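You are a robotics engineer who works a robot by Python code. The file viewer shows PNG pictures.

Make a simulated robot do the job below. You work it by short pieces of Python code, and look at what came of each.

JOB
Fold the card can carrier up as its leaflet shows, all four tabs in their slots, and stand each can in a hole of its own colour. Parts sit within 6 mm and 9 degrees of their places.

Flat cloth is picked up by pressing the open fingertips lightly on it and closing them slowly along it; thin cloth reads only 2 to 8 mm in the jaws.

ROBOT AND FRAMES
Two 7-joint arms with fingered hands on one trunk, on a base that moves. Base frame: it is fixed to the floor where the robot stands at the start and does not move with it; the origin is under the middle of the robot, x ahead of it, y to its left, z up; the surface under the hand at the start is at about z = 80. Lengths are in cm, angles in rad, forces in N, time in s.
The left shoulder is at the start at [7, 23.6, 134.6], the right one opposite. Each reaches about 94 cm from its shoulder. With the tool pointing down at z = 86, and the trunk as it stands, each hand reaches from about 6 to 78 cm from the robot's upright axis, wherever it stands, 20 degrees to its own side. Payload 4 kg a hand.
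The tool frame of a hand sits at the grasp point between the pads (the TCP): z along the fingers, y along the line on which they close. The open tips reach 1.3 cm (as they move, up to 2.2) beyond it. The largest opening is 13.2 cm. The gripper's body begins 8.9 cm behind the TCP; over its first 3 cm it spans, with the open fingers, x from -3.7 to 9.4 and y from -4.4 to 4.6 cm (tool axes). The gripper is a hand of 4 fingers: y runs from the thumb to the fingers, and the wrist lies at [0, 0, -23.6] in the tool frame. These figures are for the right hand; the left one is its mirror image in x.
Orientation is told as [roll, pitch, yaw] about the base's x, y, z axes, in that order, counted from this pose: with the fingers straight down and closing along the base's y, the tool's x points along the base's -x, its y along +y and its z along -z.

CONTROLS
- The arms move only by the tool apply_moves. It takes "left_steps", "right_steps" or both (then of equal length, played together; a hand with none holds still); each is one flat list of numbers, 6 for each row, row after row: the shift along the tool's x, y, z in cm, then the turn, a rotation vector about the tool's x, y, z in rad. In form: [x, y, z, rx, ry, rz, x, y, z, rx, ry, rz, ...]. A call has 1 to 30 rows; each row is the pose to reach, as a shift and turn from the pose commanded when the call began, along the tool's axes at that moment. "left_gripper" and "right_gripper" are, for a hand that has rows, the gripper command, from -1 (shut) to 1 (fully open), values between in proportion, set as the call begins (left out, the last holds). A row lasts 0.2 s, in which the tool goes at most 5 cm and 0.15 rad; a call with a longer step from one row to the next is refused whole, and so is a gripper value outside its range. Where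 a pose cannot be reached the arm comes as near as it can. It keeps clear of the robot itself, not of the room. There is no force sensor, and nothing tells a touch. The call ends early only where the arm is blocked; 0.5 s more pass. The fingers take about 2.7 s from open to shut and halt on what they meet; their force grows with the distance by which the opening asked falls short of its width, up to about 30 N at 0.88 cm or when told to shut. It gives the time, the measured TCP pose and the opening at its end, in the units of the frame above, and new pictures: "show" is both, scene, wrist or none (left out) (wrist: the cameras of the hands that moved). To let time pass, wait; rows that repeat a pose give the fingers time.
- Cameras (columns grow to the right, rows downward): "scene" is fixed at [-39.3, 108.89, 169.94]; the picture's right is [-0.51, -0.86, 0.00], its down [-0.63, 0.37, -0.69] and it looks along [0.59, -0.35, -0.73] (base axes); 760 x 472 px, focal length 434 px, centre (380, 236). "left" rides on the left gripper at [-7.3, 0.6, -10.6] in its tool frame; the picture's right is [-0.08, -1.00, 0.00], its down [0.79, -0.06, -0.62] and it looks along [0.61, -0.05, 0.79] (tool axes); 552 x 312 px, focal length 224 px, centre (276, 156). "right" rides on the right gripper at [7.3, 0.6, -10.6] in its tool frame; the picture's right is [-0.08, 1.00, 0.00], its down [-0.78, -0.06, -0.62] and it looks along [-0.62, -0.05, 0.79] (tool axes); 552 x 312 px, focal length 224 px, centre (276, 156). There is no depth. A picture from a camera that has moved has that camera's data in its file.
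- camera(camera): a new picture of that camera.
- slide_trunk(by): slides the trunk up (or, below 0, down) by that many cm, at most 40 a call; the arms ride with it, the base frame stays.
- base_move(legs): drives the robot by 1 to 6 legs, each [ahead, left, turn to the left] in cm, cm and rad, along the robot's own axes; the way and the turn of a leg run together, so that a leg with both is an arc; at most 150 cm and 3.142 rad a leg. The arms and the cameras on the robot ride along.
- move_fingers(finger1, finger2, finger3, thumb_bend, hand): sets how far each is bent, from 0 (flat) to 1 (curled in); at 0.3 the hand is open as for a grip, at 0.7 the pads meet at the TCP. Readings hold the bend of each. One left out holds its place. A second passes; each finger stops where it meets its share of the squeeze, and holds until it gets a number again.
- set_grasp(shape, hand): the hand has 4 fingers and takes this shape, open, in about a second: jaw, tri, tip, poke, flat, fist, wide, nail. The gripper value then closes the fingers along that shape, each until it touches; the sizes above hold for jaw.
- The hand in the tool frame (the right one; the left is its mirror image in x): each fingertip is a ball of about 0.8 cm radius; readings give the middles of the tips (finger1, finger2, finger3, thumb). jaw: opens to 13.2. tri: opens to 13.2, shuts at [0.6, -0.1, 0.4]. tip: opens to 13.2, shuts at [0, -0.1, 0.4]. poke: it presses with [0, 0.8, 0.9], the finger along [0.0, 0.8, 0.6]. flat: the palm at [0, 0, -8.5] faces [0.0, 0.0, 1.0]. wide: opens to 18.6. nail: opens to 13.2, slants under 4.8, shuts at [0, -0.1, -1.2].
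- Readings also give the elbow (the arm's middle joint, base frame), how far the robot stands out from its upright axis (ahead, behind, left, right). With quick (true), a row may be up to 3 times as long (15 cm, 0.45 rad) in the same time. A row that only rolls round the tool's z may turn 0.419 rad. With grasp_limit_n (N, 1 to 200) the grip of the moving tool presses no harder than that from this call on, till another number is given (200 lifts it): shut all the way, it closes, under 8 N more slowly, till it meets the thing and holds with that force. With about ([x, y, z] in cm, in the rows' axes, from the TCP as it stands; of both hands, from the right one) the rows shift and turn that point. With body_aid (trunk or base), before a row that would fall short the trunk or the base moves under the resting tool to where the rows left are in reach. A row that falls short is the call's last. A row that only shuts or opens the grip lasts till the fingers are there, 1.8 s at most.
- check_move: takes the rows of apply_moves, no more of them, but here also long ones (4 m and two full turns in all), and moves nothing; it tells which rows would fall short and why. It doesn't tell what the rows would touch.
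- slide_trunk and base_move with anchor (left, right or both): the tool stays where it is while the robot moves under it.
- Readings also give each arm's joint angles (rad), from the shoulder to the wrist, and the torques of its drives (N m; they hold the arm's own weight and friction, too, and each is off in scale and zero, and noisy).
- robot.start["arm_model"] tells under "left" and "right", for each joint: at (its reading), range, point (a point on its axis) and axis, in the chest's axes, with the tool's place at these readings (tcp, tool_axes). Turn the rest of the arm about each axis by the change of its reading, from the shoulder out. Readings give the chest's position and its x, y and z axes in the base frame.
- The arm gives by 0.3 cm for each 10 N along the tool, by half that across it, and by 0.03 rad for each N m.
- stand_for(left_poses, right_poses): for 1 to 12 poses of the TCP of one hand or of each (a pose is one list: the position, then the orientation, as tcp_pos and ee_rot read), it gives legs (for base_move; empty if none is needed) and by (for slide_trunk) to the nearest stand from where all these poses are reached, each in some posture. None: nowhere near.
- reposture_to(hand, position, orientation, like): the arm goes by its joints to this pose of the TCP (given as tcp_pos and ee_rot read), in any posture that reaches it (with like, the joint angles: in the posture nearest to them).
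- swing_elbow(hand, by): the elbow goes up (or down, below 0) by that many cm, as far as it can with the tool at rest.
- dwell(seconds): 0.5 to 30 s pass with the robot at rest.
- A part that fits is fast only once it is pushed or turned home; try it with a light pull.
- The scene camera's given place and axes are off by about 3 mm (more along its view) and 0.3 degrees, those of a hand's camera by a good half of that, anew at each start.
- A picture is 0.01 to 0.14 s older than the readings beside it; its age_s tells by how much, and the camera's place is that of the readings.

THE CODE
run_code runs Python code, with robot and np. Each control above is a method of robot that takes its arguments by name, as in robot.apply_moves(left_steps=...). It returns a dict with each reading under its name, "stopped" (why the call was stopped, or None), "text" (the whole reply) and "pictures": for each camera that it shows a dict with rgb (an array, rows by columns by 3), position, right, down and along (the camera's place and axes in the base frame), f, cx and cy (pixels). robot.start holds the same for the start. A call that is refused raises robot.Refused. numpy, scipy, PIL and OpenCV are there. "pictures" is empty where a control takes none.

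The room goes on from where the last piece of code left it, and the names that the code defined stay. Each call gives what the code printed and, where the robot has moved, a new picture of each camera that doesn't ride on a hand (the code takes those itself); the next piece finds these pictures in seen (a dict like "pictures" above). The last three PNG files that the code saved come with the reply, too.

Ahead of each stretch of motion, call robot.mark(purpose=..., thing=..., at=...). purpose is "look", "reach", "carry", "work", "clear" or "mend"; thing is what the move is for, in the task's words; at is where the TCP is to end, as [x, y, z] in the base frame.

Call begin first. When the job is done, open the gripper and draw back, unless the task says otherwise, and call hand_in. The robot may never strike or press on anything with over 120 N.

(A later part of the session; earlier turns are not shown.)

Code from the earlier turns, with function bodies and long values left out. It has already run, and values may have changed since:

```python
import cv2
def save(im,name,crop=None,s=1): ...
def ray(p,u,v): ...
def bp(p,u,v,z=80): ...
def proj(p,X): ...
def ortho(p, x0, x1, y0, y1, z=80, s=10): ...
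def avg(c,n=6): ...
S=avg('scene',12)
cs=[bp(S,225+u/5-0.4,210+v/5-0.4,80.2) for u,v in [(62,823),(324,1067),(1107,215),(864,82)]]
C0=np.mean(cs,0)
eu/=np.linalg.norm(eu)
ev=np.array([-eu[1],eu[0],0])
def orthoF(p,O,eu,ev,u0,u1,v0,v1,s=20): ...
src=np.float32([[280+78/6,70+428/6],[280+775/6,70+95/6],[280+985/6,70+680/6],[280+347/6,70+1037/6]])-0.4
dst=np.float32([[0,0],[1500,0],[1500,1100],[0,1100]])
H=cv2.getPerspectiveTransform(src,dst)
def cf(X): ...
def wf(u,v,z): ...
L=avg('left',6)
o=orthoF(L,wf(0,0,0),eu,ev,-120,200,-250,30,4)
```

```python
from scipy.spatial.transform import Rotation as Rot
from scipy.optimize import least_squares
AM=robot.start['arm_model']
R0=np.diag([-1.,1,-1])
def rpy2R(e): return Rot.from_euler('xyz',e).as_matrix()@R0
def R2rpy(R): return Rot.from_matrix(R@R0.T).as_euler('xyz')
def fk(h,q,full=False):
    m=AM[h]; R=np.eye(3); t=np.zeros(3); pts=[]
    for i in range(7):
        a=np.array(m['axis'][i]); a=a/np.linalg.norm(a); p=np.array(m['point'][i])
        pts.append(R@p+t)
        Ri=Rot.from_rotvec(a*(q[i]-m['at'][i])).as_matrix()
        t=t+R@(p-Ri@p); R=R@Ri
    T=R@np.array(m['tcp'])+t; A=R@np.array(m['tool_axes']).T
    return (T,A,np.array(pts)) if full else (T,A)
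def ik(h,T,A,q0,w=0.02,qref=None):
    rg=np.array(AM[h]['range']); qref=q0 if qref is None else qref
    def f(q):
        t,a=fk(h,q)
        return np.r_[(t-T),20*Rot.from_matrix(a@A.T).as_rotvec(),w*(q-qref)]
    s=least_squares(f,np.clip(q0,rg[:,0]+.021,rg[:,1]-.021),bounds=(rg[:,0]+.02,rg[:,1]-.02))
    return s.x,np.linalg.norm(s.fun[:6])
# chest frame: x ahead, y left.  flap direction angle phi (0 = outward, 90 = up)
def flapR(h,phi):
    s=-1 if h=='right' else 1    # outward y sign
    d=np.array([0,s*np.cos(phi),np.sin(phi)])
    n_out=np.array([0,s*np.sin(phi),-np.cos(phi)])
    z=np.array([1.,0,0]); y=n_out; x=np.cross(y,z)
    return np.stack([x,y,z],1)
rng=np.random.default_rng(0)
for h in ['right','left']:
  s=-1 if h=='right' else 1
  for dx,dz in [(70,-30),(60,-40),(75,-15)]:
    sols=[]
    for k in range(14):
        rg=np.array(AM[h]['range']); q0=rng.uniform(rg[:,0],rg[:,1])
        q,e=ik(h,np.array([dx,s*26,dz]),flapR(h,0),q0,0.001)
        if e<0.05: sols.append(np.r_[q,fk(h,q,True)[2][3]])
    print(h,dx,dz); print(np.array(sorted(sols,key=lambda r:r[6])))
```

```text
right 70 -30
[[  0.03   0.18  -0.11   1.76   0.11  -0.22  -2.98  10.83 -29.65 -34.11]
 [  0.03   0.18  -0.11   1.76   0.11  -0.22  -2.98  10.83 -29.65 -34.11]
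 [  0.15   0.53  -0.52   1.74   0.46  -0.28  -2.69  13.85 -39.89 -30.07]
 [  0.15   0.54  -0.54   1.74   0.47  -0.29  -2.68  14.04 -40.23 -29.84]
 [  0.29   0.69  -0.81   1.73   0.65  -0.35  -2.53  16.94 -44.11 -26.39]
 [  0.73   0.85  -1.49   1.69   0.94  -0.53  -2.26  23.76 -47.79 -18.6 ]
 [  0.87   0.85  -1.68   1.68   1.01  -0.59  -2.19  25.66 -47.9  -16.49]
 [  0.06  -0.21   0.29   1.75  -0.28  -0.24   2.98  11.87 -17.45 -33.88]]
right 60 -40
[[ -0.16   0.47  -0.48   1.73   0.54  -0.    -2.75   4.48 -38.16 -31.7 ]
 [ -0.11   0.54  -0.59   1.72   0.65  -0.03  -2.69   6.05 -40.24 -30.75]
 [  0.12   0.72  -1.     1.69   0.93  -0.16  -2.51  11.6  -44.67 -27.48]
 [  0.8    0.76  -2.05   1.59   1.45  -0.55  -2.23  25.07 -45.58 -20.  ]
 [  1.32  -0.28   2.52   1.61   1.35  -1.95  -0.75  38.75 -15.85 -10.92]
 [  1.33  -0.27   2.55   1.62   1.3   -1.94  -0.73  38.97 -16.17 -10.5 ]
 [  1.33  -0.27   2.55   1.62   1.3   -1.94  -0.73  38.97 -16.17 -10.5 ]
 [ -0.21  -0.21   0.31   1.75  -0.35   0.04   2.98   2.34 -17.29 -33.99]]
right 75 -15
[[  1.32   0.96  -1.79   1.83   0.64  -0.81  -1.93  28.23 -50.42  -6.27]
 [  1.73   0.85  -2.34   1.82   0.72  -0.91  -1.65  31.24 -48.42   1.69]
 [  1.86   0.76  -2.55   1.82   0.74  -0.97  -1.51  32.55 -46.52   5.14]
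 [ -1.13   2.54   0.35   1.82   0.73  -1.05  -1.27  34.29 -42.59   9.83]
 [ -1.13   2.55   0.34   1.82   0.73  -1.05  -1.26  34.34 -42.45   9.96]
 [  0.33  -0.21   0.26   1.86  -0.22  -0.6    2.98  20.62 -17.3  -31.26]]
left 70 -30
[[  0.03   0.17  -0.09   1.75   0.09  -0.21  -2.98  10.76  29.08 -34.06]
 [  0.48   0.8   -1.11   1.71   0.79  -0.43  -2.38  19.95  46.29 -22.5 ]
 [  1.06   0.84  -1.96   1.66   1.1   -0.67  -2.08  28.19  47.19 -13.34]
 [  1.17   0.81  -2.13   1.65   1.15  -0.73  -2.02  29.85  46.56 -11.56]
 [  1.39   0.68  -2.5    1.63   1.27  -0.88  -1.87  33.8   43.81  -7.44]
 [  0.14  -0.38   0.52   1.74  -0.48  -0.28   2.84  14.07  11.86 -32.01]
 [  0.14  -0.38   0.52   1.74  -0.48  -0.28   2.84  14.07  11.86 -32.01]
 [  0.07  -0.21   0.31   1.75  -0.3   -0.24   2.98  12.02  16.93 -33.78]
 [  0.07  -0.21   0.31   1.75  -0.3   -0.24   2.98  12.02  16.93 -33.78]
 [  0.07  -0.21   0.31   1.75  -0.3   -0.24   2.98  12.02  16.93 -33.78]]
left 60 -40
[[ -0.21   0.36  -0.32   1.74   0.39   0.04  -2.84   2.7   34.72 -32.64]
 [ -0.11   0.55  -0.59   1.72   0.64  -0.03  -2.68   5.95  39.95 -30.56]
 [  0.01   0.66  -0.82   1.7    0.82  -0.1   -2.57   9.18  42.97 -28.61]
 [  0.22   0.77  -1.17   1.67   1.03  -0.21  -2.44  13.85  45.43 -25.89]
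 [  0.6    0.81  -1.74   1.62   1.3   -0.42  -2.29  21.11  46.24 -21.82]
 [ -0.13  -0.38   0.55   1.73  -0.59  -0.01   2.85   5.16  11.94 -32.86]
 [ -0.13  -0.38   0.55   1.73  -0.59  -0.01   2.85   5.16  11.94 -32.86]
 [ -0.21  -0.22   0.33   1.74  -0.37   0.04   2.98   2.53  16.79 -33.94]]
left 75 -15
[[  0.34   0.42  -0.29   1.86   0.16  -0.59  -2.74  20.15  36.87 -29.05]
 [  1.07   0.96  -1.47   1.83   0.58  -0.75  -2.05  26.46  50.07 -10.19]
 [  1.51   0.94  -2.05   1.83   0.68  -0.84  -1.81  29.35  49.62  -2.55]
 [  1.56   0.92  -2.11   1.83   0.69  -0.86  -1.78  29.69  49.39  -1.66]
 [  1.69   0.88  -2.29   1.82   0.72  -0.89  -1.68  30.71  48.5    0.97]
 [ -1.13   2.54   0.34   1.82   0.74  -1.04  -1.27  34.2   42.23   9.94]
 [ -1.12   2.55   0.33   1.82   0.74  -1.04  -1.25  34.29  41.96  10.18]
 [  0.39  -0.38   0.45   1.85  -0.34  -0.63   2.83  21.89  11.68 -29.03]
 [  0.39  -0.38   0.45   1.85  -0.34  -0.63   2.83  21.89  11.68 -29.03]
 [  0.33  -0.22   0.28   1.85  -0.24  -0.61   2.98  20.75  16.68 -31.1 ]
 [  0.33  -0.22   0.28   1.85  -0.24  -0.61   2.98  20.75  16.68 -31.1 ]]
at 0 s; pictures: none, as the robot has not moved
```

```python
from scipy.spatial.transform import Slerp
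def pose(r,h): return np.array(r[h+'_tcp_pos'],float), rpy2R(r[h+'_ee_rot'])
def rows_from(p0,Rc,poses):
    out=[]
    for p,R in poses:
        out+=list(Rc.T@(np.asarray(p)-p0))+list(Rot.from_matrix(Rc.T@R).as_rotvec())
    return [float(x) for x in out]
def interp(a,b,n):
    sl=Slerp([0,1],Rot.from_matrix([a[1],b[1]]))
    return [(a[0]+(b[0]-a[0])*t,sl(t).as_matrix()) for t in np.arange(1,n+1)/n]
LA,LB,LC,UA=5.55,8.85,5.4,9.43
def chain(t1,t2,t3,g=2.0):
    a=np.radians(t1); b=a+np.radians(t2); c=b+np.radians(t3)
    A=np.array([UA,0]); B=A+LA*np.array([np.cos(a),np.sin(a)]); C=B+LB*np.array([np.cos(b),np.sin(b)])
    return C+g*np.array([np.cos(c),np.sin(c)]),c,B,C
st=robot.start
for h in ['right','left']:
  s=-1 if h=='right' else 1
  cur=pose(st,h)
  for dx,dz in [(68,-30),(76,-15),(80,-30)]:
    def P_(t1,t2,t3):
        p,c,_,_=chain(t1,t2,t3); return (np.array([dx,s*p[0],134.6+dz+p[1]]),flapR(h,c))
    path=interp(cur,P_(0,0,60),6)+[P_(0,0,t) for t in (40,20,10,0,30,60,90)]+[P_(0,t,90) for t in (30,60,90)]+[P_(t,90,90) for t in (30,60,90)]
    try:
        r=robot.check_move(**{h+'_steps':rows_from(*cur,path)})
        print(h,dx,dz,r['text'])
    except robot.Refused as e: print(h,dx,dz,'REF',e)
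print(r.keys())
```

```text
right 68 -30 right hand would fall short: row 4, 5, 6, 7, 8, 9, 10, 11, 12, 13, 14, 15, 16, 17, 18, 19 (row 4: joint 3, 5 at its end (1 is at the shoulder); short by 1.5 cm and 0.122 rad; another posture of the arm reaches the last pose; with body_aid the robot looks for a place from which the rows are in reach)
right fingertips at the last pose, as now bent (base frame): [[68.4, 6.7, 106.0], [68.4, 6.7, 108.3], [68.4, 6.7, 110.6], [68.3, -8.2, 108.3]]
right 76 -15 right hand would fall short: row 6, 14, 15, 16, 17, 18, 19 (row 6: joint 3 at its end (1 is at the shoulder); short by 4.0 cm and 0.262 rad; another posture of the arm reaches the last pose; with body_aid the robot looks for a place from which the rows are in reach)
right fingertips at the last pose, as now bent (base frame): [[76.4, 6.7, 121.0], [76.4, 6.7, 123.3], [76.4, 6.7, 125.6], [76.3, -8.2, 123.3]]
right 80 -30 right hand would fall short: row 6, 14, 15, 16, 17, 18, 19 (row 6: joint 3 at its end (1 is at the shoulder); short by 5.0 cm and 0.332 rad; another posture of the arm reaches the last pose; with body_aid the robot looks for a place from which the rows are in reach)
right fingertips at the last pose, as now bent (base frame): [[80.4, 6.7, 106.0], [80.4, 6.7, 108.3], [80.4, 6.7, 110.6], [80.3, -8.2, 108.3]]
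left 68 -30 left hand would fall short: row 5, 6, 7, 8, 9, 10, 11, 12, 13, 14, 15, 16, 17, 18, 19 (row 5: joint 1, 2 at its end (1 is at the shoulder); short by 1.8 cm and 0.07 rad; the last pose is in reach with the trunk moved by 5.0 cm; with body_aid the robot looks for a place from which the rows are in reach)
left fingertips at the last pose, as now bent (base frame): [[68.3, -6.9, 106.0], [68.3, -6.9, 108.3], [68.3, -6.9, 110.6], [68.2, 8.1, 108.3]]
left 76 -15 left hand would fall short: row 14, 15, 16, 17, 18, 19 (row 14: joint 2, 7 at its end (1 is at the shoulder); short by 0.5 cm and 0.07 rad; the last pose is in reach with the trunk moved by -20.0 cm; with body_aid the robot looks for a place from which the rows are in reach)
left fingertips at the last pose, as now bent (base frame): [[76.3, -6.9, 121.0], [76.3, -6.9, 123.3], [76.3, -6.9, 125.6], [76.1, 8.1, 123.3]]
left 80 -30 left hand would fall short: row 5, 6, 7, 8, 9, 10, 11, 12, 13, 14, 15, 16, 17, 18, 19 (row 5: joint 1, 2 at its end (1 is at the shoulder); short by 1.7 cm and 0.052 rad; the last pose is in reach with the trunk moved by 10.0 cm; with body_aid the robot looks for a place from which the rows are in reach)
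left fingertips at the last pose, as now bent (base frame): [[80.3, -6.9, 106.0], [80.3, -6.9, 108.3], [80.3, -6.9, 110.6], [80.2, 8.1, 108.3]]
dict_keys(['stopped', 'text', 'left hand would fall short', 'left fingertips at the last pose, as now bent (base frame)', 'pictures'])
at 0 s; pictures: scene
```

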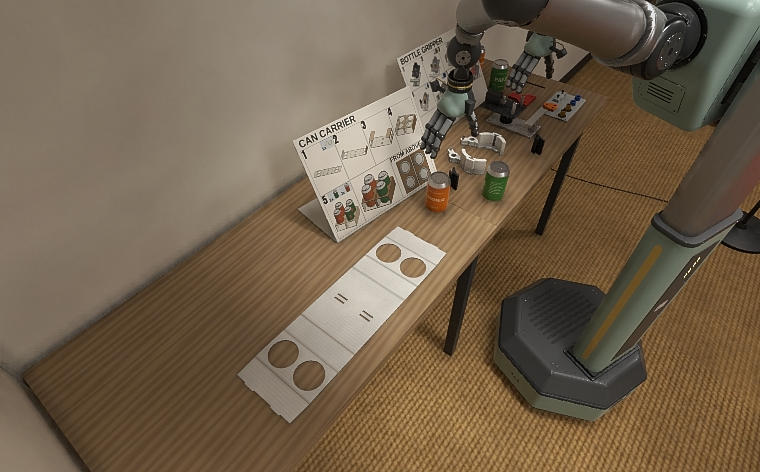

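```python
def bpy(p,u,v,y):
    d=ray(p,u,v); t=(y-p['position'][1])/d[1]; return p['position']+t*d
for uv in [(1268,183),(1275,160),(1385,258),(1300,195),(1410,200),(1440,10)]:
    print(bpy(S,uv[0]/2,uv[1]/2,16)-np.array([0,0,134.6]))
for uv in [(1305,435),(1395,492),(1145,700),(1190,745)]:
    print(bpy(S,uv[0]/2,uv[1]/2,7))
h='right'
for dx,dz in [(65,-30),(70,-30),(75,-30),(80,-30),(70,-20),(78,-20),(78,-10),(70,-40),(70,-50)]:
  for ph in (0,10):
    T=np.array([dx,-26,dz]);A=flapR(h,np.radians(ph)); rg=np.array(AM[h]['range'])
    def f(q):
        t,a=fk(h,q); return np.r_[(t-T),20*Rot.from_matrix(a@A.T).as_rotvec(),5*(q[6]-2.94)]
    s=least_squares(f,[0.1,-0.2,0.3,1.7,-0.3,-0.2,2.9],bounds=(rg[:,0],rg[:,1]))
    print(dx,dz,ph,s.x,round(s.cost,4),fk(h,s.x,True)[2][3])
```

```text
[  8.51  16.   -12.14]
[ 8.88 16.   -9.64]
[ -6.02  16.   -13.57]
[  4.71  16.   -11.76]
[-5.23 16.   -7.55]
[ 0.77 16.    7.77]
[-5.65  7.   91.37]
[-17.75   7.    91.9 ]
[-6.9   7.   24.05]
[-17.24   7.    24.19]
65 -30 0 [-0.04 -0.33  0.4   1.9  -0.42 -0.26  2.94] 0.0 [  8.32 -13.59 -33.29]
65 -30 10 [-0.11 -0.08  0.14  1.91 -0.15 -0.23  2.94] 0.0 [  6.04 -21.56 -34.79]
70 -30 0 [ 0.08 -0.26  0.35  1.75 -0.33 -0.25  2.94] 0.0 [ 12.34 -15.92 -33.48]
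70 -30 10 [ 0.03 -0.05  0.12  1.76 -0.12 -0.22  2.94] 0.0 [ 10.88 -22.46 -34.58]
75 -30 0 [ 0.21 -0.2   0.31  1.58 -0.27 -0.22  2.94] 0.0 [ 16.65 -17.83 -32.85]
75 -30 10 [ 0.17 -0.03  0.1   1.59 -0.1  -0.19  2.94] 0.0 [ 15.7  -23.14 -33.65]
80 -30 0 [ 0.34 -0.15  0.28  1.39 -0.22 -0.16  2.94] 0.0 [ 21.14 -19.48 -31.39]
80 -30 10 [ 0.32 -0.01  0.09  1.39 -0.08 -0.14  2.94] 0.0 [ 20.52 -23.68 -31.97]
70 -20 0 [ 0.17 -0.32  0.36  1.95 -0.35 -0.53  2.94] 0.0 [ 15.25 -13.72 -32.24]
70 -20 10 [ 0.11 -0.08  0.15  1.96 -0.15 -0.5   2.94] 0.0 [ 13.64 -21.31 -34.06]
78 -20 0 [ 0.35 -0.21  0.29  1.67 -0.23 -0.45  2.94] 0.0 [ 21.34 -17.37 -30.94]
78 -20 10 [ 0.32 -0.03  0.11  1.68 -0.1  -0.43  2.94] 0.0 [ 20.58 -22.88 -31.93]
78 -10 0 [ 0.48 -0.22  0.27  1.8  -0.18 -0.69  2.94] 0.0 [ 25.1  -17.07 -28.78]
78 -10 10 [ 0.45 -0.05  0.11  1.8  -0.11 -0.68  2.94] 0.0 [ 24.58 -22.49 -29.84]
70 -40 0 [ 0.06 -0.17  0.31  1.47 -0.3   0.03  2.94] 0.0 [ 11.86 -18.84 -34.11]
70 -40 10 [ 0.03 -0.02  0.1   1.47 -0.1   0.06  2.94] 0.0 [ 10.89 -23.48 -34.6 ]
70 -50 0 [ 0.14 -0.07  0.25  1.06 -0.26  0.35  2.94] 0.0 [ 14.65 -22.02 -33.88]
70 -50 10 [ 0.13  0.01  0.07  1.07 -0.07  0.37  2.94] 0.0 [ 14.16 -24.34 -34.03]
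at 0 s; pictures: none, as the robot has not moved
```

```python
def pitchR(b):
    z=np.array([np.cos(b),0,-np.sin(b)]); y=np.array([-np.sin(b),0,-np.cos(b)]); return np.stack([np.cross(y,z),y,z],1)
def ik7(h,T,A,j7,q0=None):
    rg=np.array(AM[h]['range'])
    def f(q):
        t,a=fk(h,q); return np.r_[(t-T),20*Rot.from_matrix(a@A.T).as_rotvec(),2*(q[6]-j7)]
    s=least_squares(f,[0.1,-0.1,0.2,1.4,-0.2,-0.2,min(j7,2.95)] if q0 is None else q0,bounds=(rg[:,0],rg[:,1]))
    return s.x,round(s.cost,4),fk(h,s.x,True)[2][3]
for h in ['right','left']:
  s=-1 if h=='right' else 1
  for T,b in [((70,14,-40),55),((77,14,-50),55),((69,14,-50),55),((77,20,-50),55),((77,26,-50),55),((60,20,-50),25),((56,26,-54.6),0),((62,26,-54.6),0),((62,26,-50),0),((65,26,-48),0)]:
    print(h,T,b,*ik7(h,np.array(T)*[1,s,1],pitchR(np.radians(b)),2.9))
h='right';q=ik7(h,np.array([62,-26,-54.6]),pitchR(0),2.9)[0]
for t in [(0,0,45),(0,0,90),(0,45,90),(0,90,90),(45,90,90),(90,90,90)]:
    p,c,_,_=chain(*t); q[6]-=0.78
    q,e=ik(h,np.array([62,-p[0],-54.6+p[1]]),flapR(h,c),q,0.05); print(t,q,e,fk(h,q,True)[2][3])
```

```text
right (70, 14, -40) 55 [ 0.41 -0.07 -0.29  1.52  0.52 -1.32  2.9 ] 0.0 [ 23.28 -20.36 -30.43]
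right (77, 14, -50) 55 [ 0.59 -0.2  -0.03  0.95  0.33 -0.91  2.9 ] 0.0 [ 28.13 -16.8  -26.52]
right (69, 14, -50) 55 [ 0.31 -0.15 -0.16  1.36  0.4  -1.05  2.9 ] 0.0 [ 20.16 -17.91 -31.58]
right (77, 20, -50) 55 [ 0.56 -0.13  0.06  1.01  0.22 -0.95  2.9 ] 0.0 [ 27.75 -19.49 -27.39]
right (77, 26, -50) 55 [ 0.56 -0.06  0.16  1.02  0.1  -0.97  2.9 ] 0.0 [ 27.82 -22.08 -27.61]
right (60, 20, -50) 25 [-0.19 -0.24  0.12  1.7  -0.07 -0.37  2.9 ] 0.0 [  3.39 -15.83 -33.79]
right (56, 26, -54.6) 0 [-0.18 -0.12  0.31  1.26 -0.37  0.47  2.9 ] 0.0 [  3.5  -20.42 -34.56]
right (62, 26, -54.6) 0 [-0.02 -0.09  0.29  1.1  -0.33  0.47  2.9 ] 0.0 [  9.11 -21.51 -34.7 ]
right (62, 26, -50) 0 [-0.08 -0.15  0.33  1.32 -0.36  0.31  2.9 ] 0.0 [  6.92 -19.54 -34.6 ]
right (65, 26, -48) 0 [-0.02 -0.15  0.34  1.32 -0.35  0.25  2.9 ] 0.0 [  9.06 -19.43 -34.5 ]
left (70, 14, -40) 55 [ 0.41 -0.07 -0.27  1.53  0.51 -1.32  2.9 ] 0.0 [ 23.16  19.96 -30.43]
left (77, 14, -50) 55 [ 0.58 -0.2  -0.02  0.95  0.32 -0.91  2.9 ] 0.0 [ 28.09  16.53 -26.54]
left (69, 14, -50) 55 [ 0.31 -0.15 -0.15  1.36  0.38 -1.05  2.9 ] 0.0 [ 20.09  17.56 -31.56]
left (77, 20, -50) 55 [ 0.56 -0.13  0.07  1.01  0.21 -0.95  2.9 ] 0.0 [ 27.74  19.2  -27.35]
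left (77, 26, -50) 55 [ 0.56 -0.06  0.17  1.02  0.09 -0.96  2.9 ] 0.0 [ 27.86  21.79 -27.53]
left (60, 20, -50) 25 [-0.19 -0.25  0.14  1.7  -0.08 -0.37  2.9 ] 0.0 [  3.47  15.32 -33.72]
left (56, 26, -54.6) 0 [-0.17 -0.12  0.32  1.25 -0.38  0.47  2.9 ] 0.0 [  3.62  20.13 -34.52]
left (62, 26, -54.6) 0 [-0.01 -0.09  0.3   1.09 -0.34  0.47  2.9 ] 0.0 [  9.22  21.25 -34.64]
left (62, 26, -50) 0 [-0.08 -0.15  0.35  1.31 -0.37  0.31  2.9 ] 0.0 [  7.04  19.24 -34.55]
left (65, 26, -48) 0 [-0.01 -0.15  0.35  1.31 -0.36  0.25  2.9 ] 0.0 [  9.17  19.12 -34.45]
(0, 0, 45) [-0.04 -0.12  0.29  1.17 -0.32  0.42  2.12] 3.055655877836785e-05 [  8.21 -20.62 -34.68]
(0, 0, 90) [-0.06 -0.14  0.28  1.21 -0.31  0.4   1.32] 1.3338883788432576e-05 [  7.81 -19.66 -34.6 ]
(0, 45, 90) [-0.13 -0.25  0.23  1.45 -0.27  0.24  0.5 ] 8.362435795277967e-05 [  5.26 -15.9  -33.93]
(0, 90, 90) [-0.15 -0.35  0.15  1.46 -0.2   0.25 -0.38] 3.0041167089559724e-05 [  4.92 -12.12 -32.81]
(45, 90, 90) [-0.14 -0.38 -0.03  1.37 -0.02  0.33 -1.18] 8.592047932297354e-05 [  5.39 -10.72 -32.3 ]
(90, 90, 90) [-0.01 -0.38 -0.11  1.03  0.12  0.54 -1.89] 0.00018286215218416024 [  9.46 -10.5  -32.1 ]
at 0 s; pictures: none, as the robot has not moved
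```

```python
Qpre={}
for h in ['left','right']:
    s=-1 if h=='right' else 1
    q1=ik7(h,np.array([74,s*18,-38]),pitchR(np.radians(55)),2.85)[0]; Qpre[h]=q1
    q0=np.array(AM[h]['at']); print(h,q1)
    for t in np.linspace(0,1,7):
        T,A,pts=fk(h,q0+(q1-q0)*t,True); print('  ',T,pts[3],pts[5])
TH=np.arctan2(ev[1],ev[0])
def leg_to(r,u,v,th):
    x,y,a=r['robot x, y, heading']; D=wf(u,v,0)[:2]-[x,y]
    D=np.array([[np.cos(a),np.sin(a)],[-np.sin(a),np.cos(a)]])@D; d=th-a
    if abs(d)>1e-4:
        V=np.array([[np.sin(d),-(1-np.cos(d))],[1-np.cos(d),np.sin(d)]])/d; D=np.linalg.solve(V,D)
    return [float(D[0]),float(D[1]),float(d)]
lg=leg_to(st,16,-77,TH); print(lg)
robot.mark(purpose='reach',thing='card can carrier',at=[float(x) for x in wf(-28,-42,104)])
r=robot.base_move(legs=[lg]); print(r['text']); print(cf(np.r_[r['robot x, y, heading'][:2],0]))
```

```text
left [ 0.51 -0.09 -0.12  1.42  0.41 -1.31  2.85]
   [ 33.98  43.67 -30.27] [11.04 55.18 13.54] [33.86 43.61 -6.64]
   [ 49.91  39.18 -29.49] [ 9.69 57.98  2.25] [38.3  44.   -9.47]
   [ 62.48  39.22 -24.74] [10.73 56.64 -9.3 ] [ 43.03  43.52 -12.04]
   [ 70.22  42.18 -22.43] [ 13.91  51.33 -19.35] [ 47.89  41.58 -14.72]
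   [ 74.14  42.63 -25.89] [ 18.41  42.67 -26.41] [ 52.8   37.16 -17.36]
   [ 75.55  35.09 -33.01] [ 23.03  31.7  -29.52] [ 57.32  29.38 -19.1 ]
   [ 74.  18. -38.] [ 26.39  19.72 -28.42] [ 60.45  17.99 -18.64]
right [ 0.52 -0.09 -0.13  1.41  0.43 -1.31  2.85]
   [ 47.83   1.88 -30.59] [ 40.33 -24.6    8.83] [47.71  1.83 -6.96]
   [ 46.97  21.76 -25.31] [ 41.41 -23.25   2.07] [45.29  8.97 -5.51]
   [ 50.77  32.62 -11.94] [ 41.11 -22.17  -4.76] [45.46 12.04 -1.61]
   [61.94 29.98 -0.45] [ 39.45 -21.35 -11.44] [49.18 10.2   1.62]
   [75.4  15.78 -1.  ] [ 36.44 -20.78 -17.79] [55.2   3.65  0.76]
   [ 81.51  -2.89 -15.91] [ 32.09 -20.38 -23.55] [60.27 -6.42 -6.18]
   [ 74. -18. -38.] [ 26.45 -20.1  -28.43] [ 60.45 -18.   -18.64]
[-41.65557598528404, 49.835014123522406, 0.3665670293441972]
time_s: 3.8
left_tcp_pos: [-33.05, 94.62, 103.9]
left_ee_rot: [-0.001, 0.004, 0.367]
left_grip_width: 13.18
left_shape: jaw
left_bend: [0.3, 0.3, 0.3, 0.3]
left_fingertips: [[-2.3, 7.35, 0.45], [-0.07, 7.47, 0.55], [2.28, 7.34, 0.54], [0.07, -7.65, 0.38]]
left_joint angles: [-0.106, 1.993, -0.173, 2.265, -1.086, 0.148, -2.426]
left_joint torques: [7.45, 12.21, 6.91, -1.27, 0.16, 0.0, 0.14]
left_elbow: [-58.99, 97.38, 148.02]
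right_tcp_pos: [-4.98, 60.49, 103.54]
right_ee_rot: [-0.002, 0.003, 0.366]
right_grip_width: 13.22
right_shape: jaw
right_bend: [0.3, 0.3, 0.3, 0.3]
right_fingertips: [[2.26, 7.36, 0.49], [0.0, 7.4, 0.47], [-2.37, 7.35, 0.5], [0.07, -7.49, 0.37]]
right_joint angles: [1.854, 0.106, -1.913, 1.677, -1.234, 0.246, 1.564]
right_joint torques: [21.32, 3.97, 9.54, -1.96, 0.02, 0.24, 0.14]
right_elbow: [-2.96, 33.1, 143.29]
trunk travel left (down, up): [-82.5, 11.5]
robot x, y, heading: [-49.38, 41.24, 0.365]
stands out: [52.6, 28.8, 63.9, 30.7]
chest position: [-49.18, 41.55, 134.5]
chest axes: [[0.9337, 0.358, -0.0037], [-0.358, 0.9337, -0.0008], [0.0031, 0.0021, 1.0]]
[ 16.18 -76.59   0.  ]
at 4 s; pictures: scene
```

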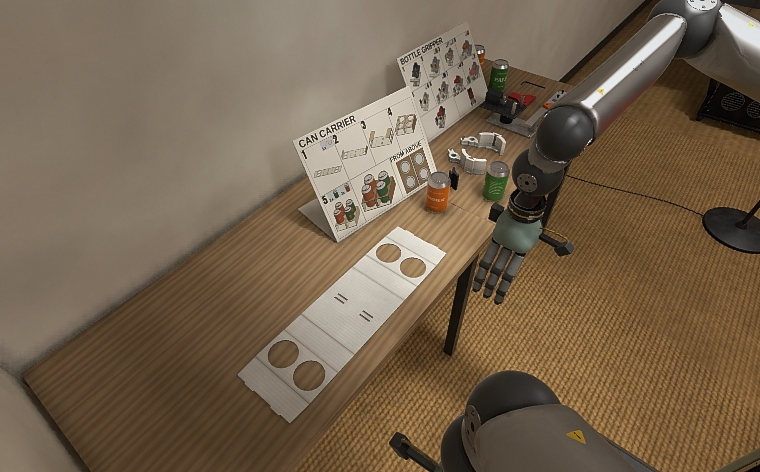

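```python
RC=np.stack([ev,-eu,[0,0,1.]],1)   # chest-like axes of the card frame -> base
def fl(a): return [float(x) for x in a]
def brief(r,hs=('left','right')):
    print('t',r['time_s'],'stopped',r['stopped'])
    for h in hs:
        p,R=pose(r,h)
        print(h,'uvz',cf(p),'w',r[h+'_grip_width'],'q',r[h+'_joint angles'],'tq',r[h+'_joint torques'],'elb',cf(np.array(r[h+'_elbow'])))
Rp=RC@pitchR(np.radians(55))
tl=wf(-18+16,-3,96.5)
robot.mark(purpose='reach',thing='card can carrier',at=fl(wf(-18,-3,96.5)))
r=robot.reposture_to(hand='left',position=fl(tl),orientation=fl(R2rpy(Rp)),like=fl(Qpre['left'])); brief(r); print(r['stands out'])
```

```text
t 10.9 stopped None
left uvz [-1.92 -3.03 96.33] w 13.19 q [0.504, -0.117, -0.126, 1.449, 0.539, -1.321, 2.73] tq [17.06, -2.86, -1.56, 8.45, -0.13, 0.52, 0.13] elb [ -2.93 -50.36 106.02]
right uvz [ 13.89 -28.42 103.61] w 13.22 q [1.855, 0.103, -1.911, 1.679, -1.236, 0.246, 1.569] tq [20.54, 4.79, 9.2, -2.13, 0.09, 0.27, 0.11] elb [ 40.09 -36.39 143.03]
[81.7, 28.8, 30.0, 30.7]
at 11 s; pictures: scene
```

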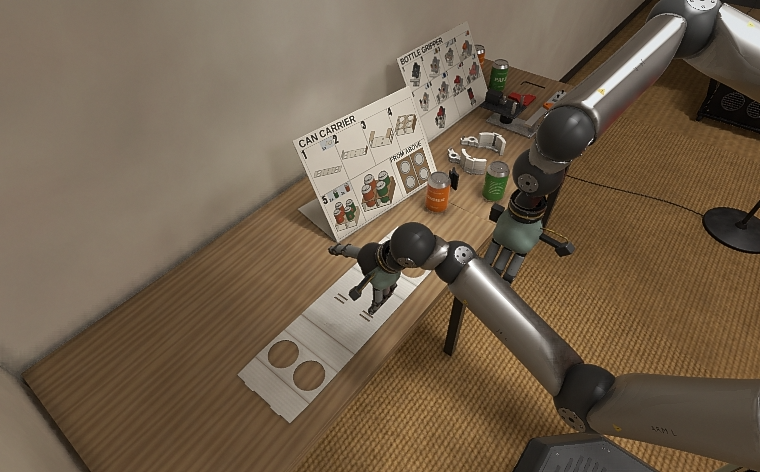

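```python
L1=avg('left',4)
r=robot.base_move(legs=[leg_to(r,0,-76.6,TH)]); print(cf(np.r_[r['robot x, y, heading'][:2],0]),r['robot x, y, heading'],r['stopped'])
robot.mark(purpose='reach',thing='card can carrier',at=fl(wf(18,-3,96.5)))
r=robot.reposture_to(hand='right',position=fl(wf(18,-3,96.5)),orientation=fl(R2rpy(Rp)),like=fl(Qpre['right'])); brief(r)
L2=avg('left',4);R2=avg('right',4)
save(L1,'l1.png',None,2.5);save(L2,'l.png',None,2.5);save(R2,'r.png',None,2.5)
```

```text
[ -0.33 -76.7    0.  ] [-55.37, 56.63, 0.369] None
t 18.3 stopped None
left uvz [-18.01  -3.16  96.59] w 13.19 q [0.506, -0.115, -0.126, 1.449, 0.539, -1.323, 2.73] tq [17.39, -3.1, -1.22, 8.4, -0.17, 0.65, 0.1] elb [-18.9  -50.34 105.77]
right uvz [17.87 -3.03 96.46] w 13.23 q [0.503, -0.112, -0.127, 1.452, 0.529, -1.321, 2.742] tq [20.04, 0.82, -0.15, 8.64, -0.14, 0.66, 0.09] elb [ 19.37 -50.78 105.81]
at 18 s; pictures: scene, l1.png, l.png, r.png
```

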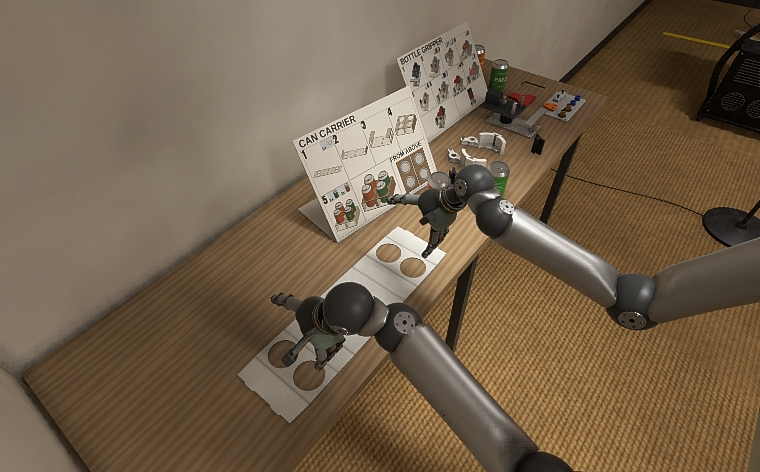

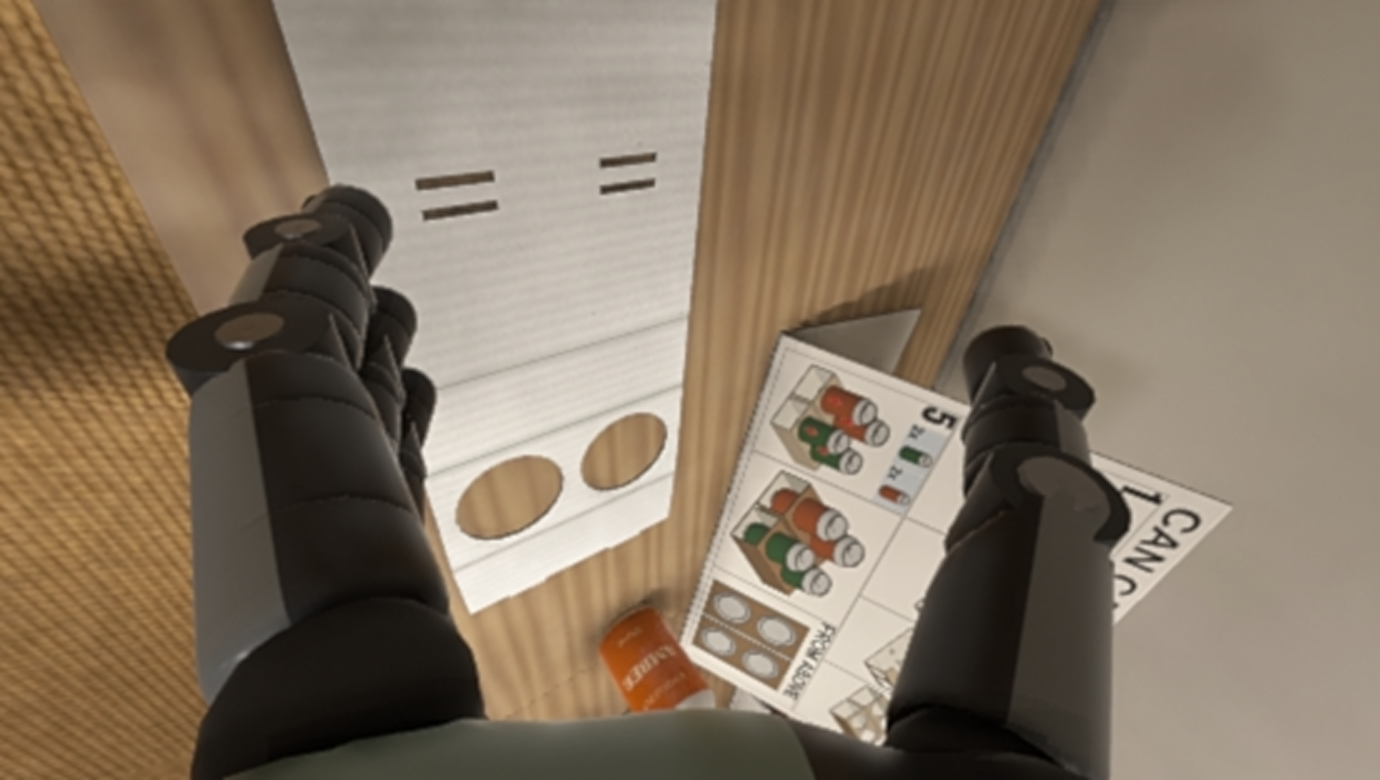

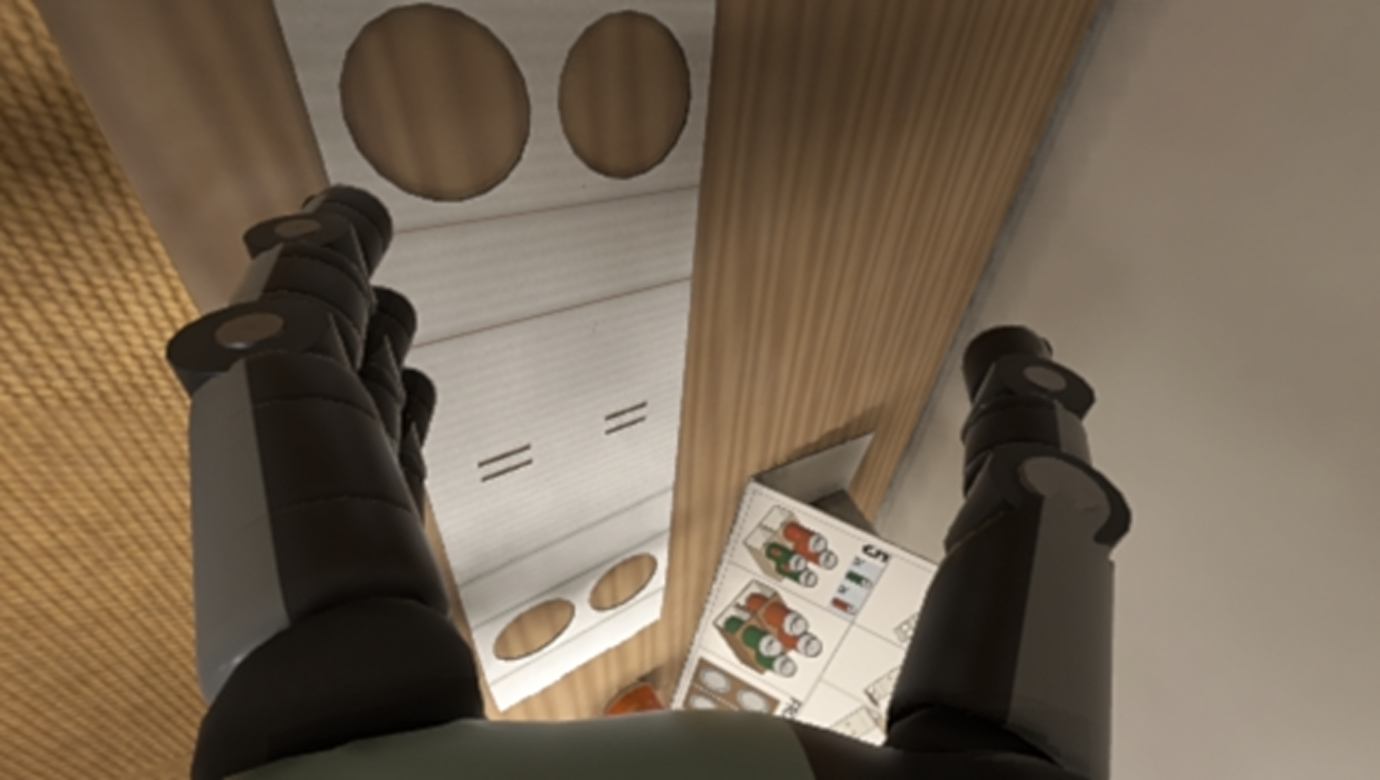

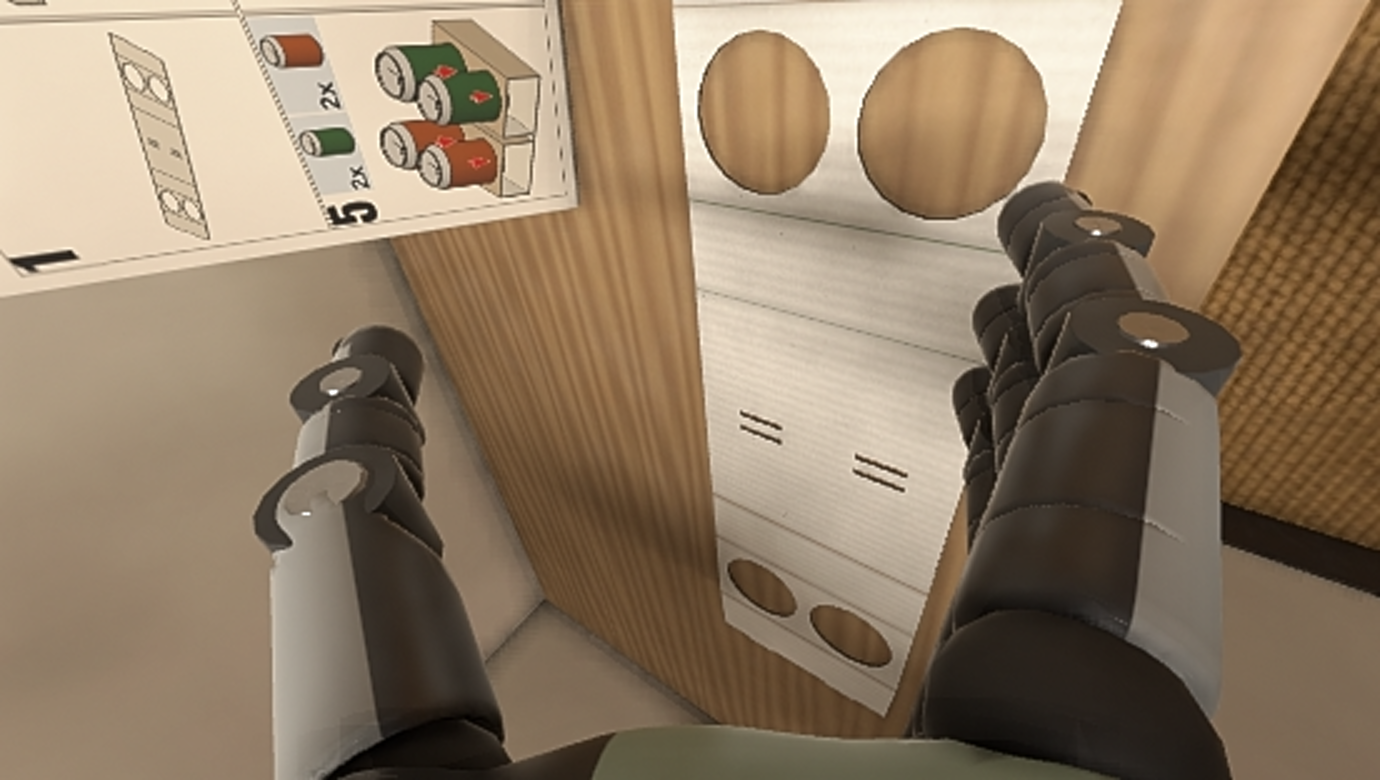

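```python
def tri(obs):
    A=np.zeros((3,3));b=np.zeros(3)
    for p,u,v in obs:
        d=ray(p,u,v); M=np.eye(3)-np.outer(d,d); A+=M; b+=M@p['position']
    X=np.linalg.solve(A,b); return X,[np.linalg.norm(proj(p,X)-[u,v]) for p,u,v in obs]
def O(p,z,u0=-32,u1=32,v0=-16,v1=11,s=24): return orthoF(p,wf(0,0,z),eu,ev,u0,u1,v0,v1,s)
ims=[O(p,80.25) for p in (L1,L2,R2)]
for im in ims:
    for u in range(-30,31,10): cv2.line(im,(int((u+32)*24),0),(int((u+32)*24),12),(255,0,0),1)
save(np.vstack(ims),'o.png')
def dark_centroid(p,z,u,v,du=1.6,dv=2.3):
    im=orthoF(p,wf(0,0,z),eu,ev,u-du,u+du,v-dv,v+dv,40).astype(float).mean(2)
    w=np.clip(np.median(im)-im-15,0,None); yy,xx=np.mgrid[:im.shape[0],:im.shape[1]]
    return u-du+(w*xx).sum()/w.sum()/40, v+dv-(w*yy).sum()/w.sum()/40
for v in (-4.1,4.1):
    obs=[]
    for p in (L1,L2,R2,S):
        a,b=dark_centroid(p,80.25,0,v); print(round(a,2),round(b,2)); obs.append((p,*proj(p,wf(a,b,80.25))))
    X,e=tri(obs[:3]); print(cf(X),e)
```

```text
-0.5 -3.6
-0.59 -3.54
-0.08 -3.67
-0.08 -4.1
[-0.38 -3.54 79.99] [np.float64(0.24179978468141894), np.float64(0.4791762266796249), np.float64(0.45463376703213876)]
-0.53 4.57
-0.65 4.64
-0.07 4.47
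-0.06 4.14
[-0.42  4.73 79.96] [np.float64(0.13859544366258558), np.float64(0.43017556078947294), np.float64(0.44631879059199153)]
at 18 s; pictures: o.png
```

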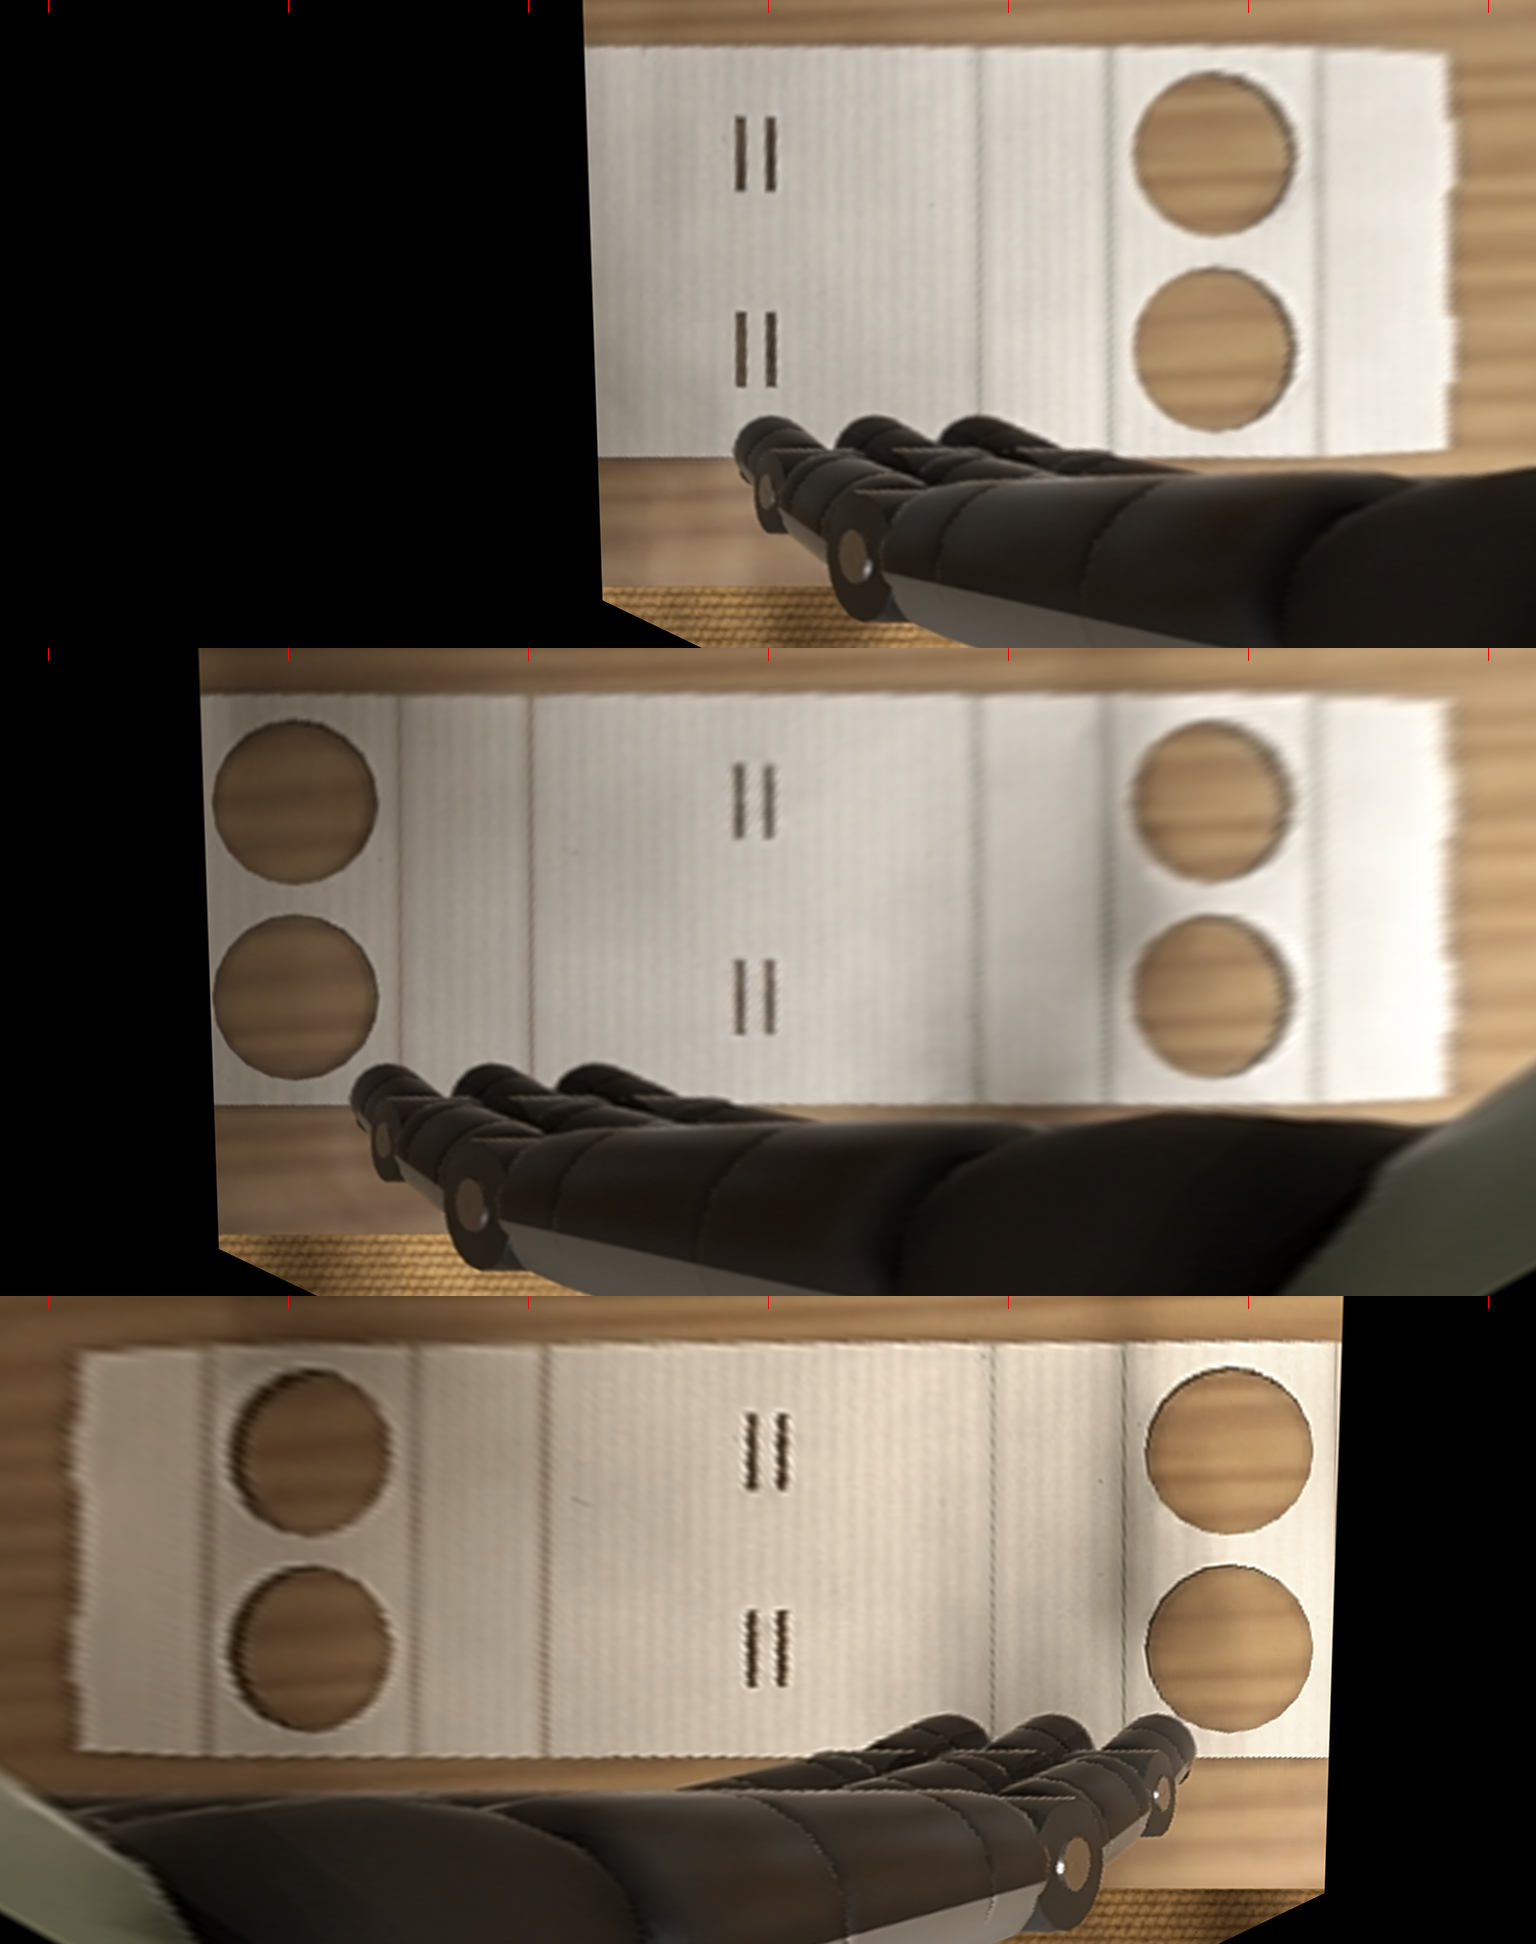

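```python
cmd={h:pose(r,h) for h in ('left','right')}
SG={'left':-1,'right':1}
U0,V0,ZC=-0.35,0.55,79.9   # card centre, mid-plane height
def PR(deg): return RC@pitchR(np.radians(deg))
def foldpose(h,t1,t2,t3,vv,g=2.05):
    p,c,_,_=chain(t1,t2,t3,g); return (wf(U0+SG[h]*p[0],vv,ZC+p[1]),RC@flapR(h,c))
def paths(h):
    s=SG[h]
    pre=[(wf(U0+s*26,0,83),PR(55)),(wf(U0+s*26,-8.7,83),PR(55)),(wf(U0+s*26,-16,85),PR(30)),(wf(U0+s*26,-21,80),PR(0)),(wf(U0+s*26,-15,80),PR(0))]
    return pre+[foldpose(h,*t,-15) for t in [(0,0,45),(0,0,90),(0,0,120),(0,45,90),(0,90,90),(0,120,90)]]
for h in ('left','right'):
    pa=paths(h)+[foldpose(h,*t,-15) for t in [(45,90,90),(90,90,90)]]
    print(robot.check_move(**{h+'_steps':rows_from(*cmd[h],pa)})['text'])
print(robot.check_move(**{h+'_steps':rows_from(*cmd[h],paths(h)) for h in cmd})['text'])
```

```text
left hand would fall short: row 10, 11, 12, 13 (row 10: the arm would meet the robot's body; short by 3.8 cm and 3.054 rad; another posture of the arm reaches the last pose; with body_aid the robot looks for a place from which the rows are in reach)
left fingertips at the last pose, as now bent (base frame): [[5.3, 72.7, 80.9], [5.3, 72.7, 83.2], [5.3, 72.7, 85.5], [-0.2, 86.7, 83.3]]
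right hand would fall short: row 11, 12, 13 (row 11: the arm would meet the robot's body; short by 4.0 cm and 5.027 rad; another posture of the arm reaches the last pose; with body_aid the robot looks for a place from which the rows are in reach)
right fingertips at the last pose, as now bent (base frame): [[0.4, 85.1, 81.2], [0.4, 85.1, 83.5], [0.4, 85.1, 85.8], [5.6, 71.1, 83.5]]
left hand would fall short: row 10, 11 (row 10: the arm would meet the robot's body; short by 3.8 cm and 3.054 rad; another posture of the arm reaches the last pose; with body_aid the robot looks for a place from which the rows are in reach)
right hand would fall short: row 11 (row 11: the arm would meet the robot's body; short by 4.1 cm and 5.027 rad; another posture of the arm reaches the last pose; with body_aid the robot looks for a place from which the rows are in reach)
left fingertips at the last pose, as now bent (base frame): [[1.7, 81.9, 91.7], [1.0, 83.8, 92.8], [0.3, 85.6, 94.0], [-1.8, 90.8, 79.8]]
right fingertips at the last pose, as now bent (base frame): [[3.9, 75.8, 91.8], [4.6, 74.0, 93.0], [5.3, 72.1, 94.1], [7.2, 67.0, 80.1]]
at 18 s; pictures: scene
```

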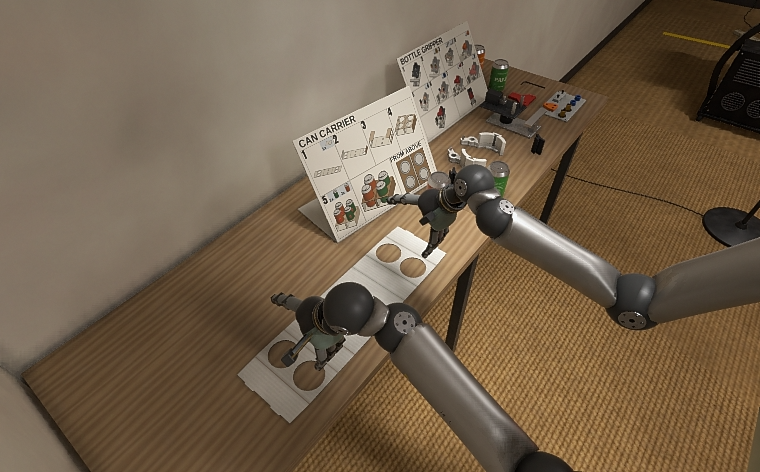

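```python
def rows_from(p0,Rc,poses):
    out=[]; prev=np.zeros(3)
    for p,R in poses:
        w=Rot.from_matrix(Rc.T@R).as_rotvec(); n=np.linalg.norm(w)
        if n>1e-6:
            w2=w/n*(n-2*np.pi)
            if np.linalg.norm(w2-prev)<np.linalg.norm(w-prev): w=w2
        prev=w
        out+=list(Rc.T@(np.asarray(p)-p0))+list(w)
    return [float(x) for x in out]
for h in ('left','right'):
    pa=paths(h)[:-1]+[foldpose(h,*t,-15) for t in [(20,90,90),(45,90,90),(70,90,90),(90,90,90)]]
    print(robot.check_move(**{h+'_steps':rows_from(*cmd[h],pa)})['text'])
print(robot.check_move(**{h+'_steps':rows_from(*cmd[h],paths(h)) for h in cmd})['text'])
```

```text
every row is in reach
left fingertips at the last pose, as now bent (base frame): [[5.3, 72.7, 80.9], [5.3, 72.7, 83.2], [5.3, 72.7, 85.5], [-0.2, 86.7, 83.3]]
every row is in reach
right fingertips at the last pose, as now bent (base frame): [[0.4, 85.1, 81.2], [0.4, 85.1, 83.5], [0.4, 85.1, 85.8], [5.6, 71.1, 83.5]]
every row is in reach
left fingertips at the last pose, as now bent (base frame): [[1.7, 81.9, 91.7], [1.0, 83.8, 92.8], [0.3, 85.6, 94.0], [-1.8, 90.8, 79.8]]
right fingertips at the last pose, as now bent (base frame): [[3.9, 75.8, 91.8], [4.6, 74.0, 93.0], [5.3, 72.1, 94.1], [7.2, 67.0, 80.1]]
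at 18 s; pictures: scene
```

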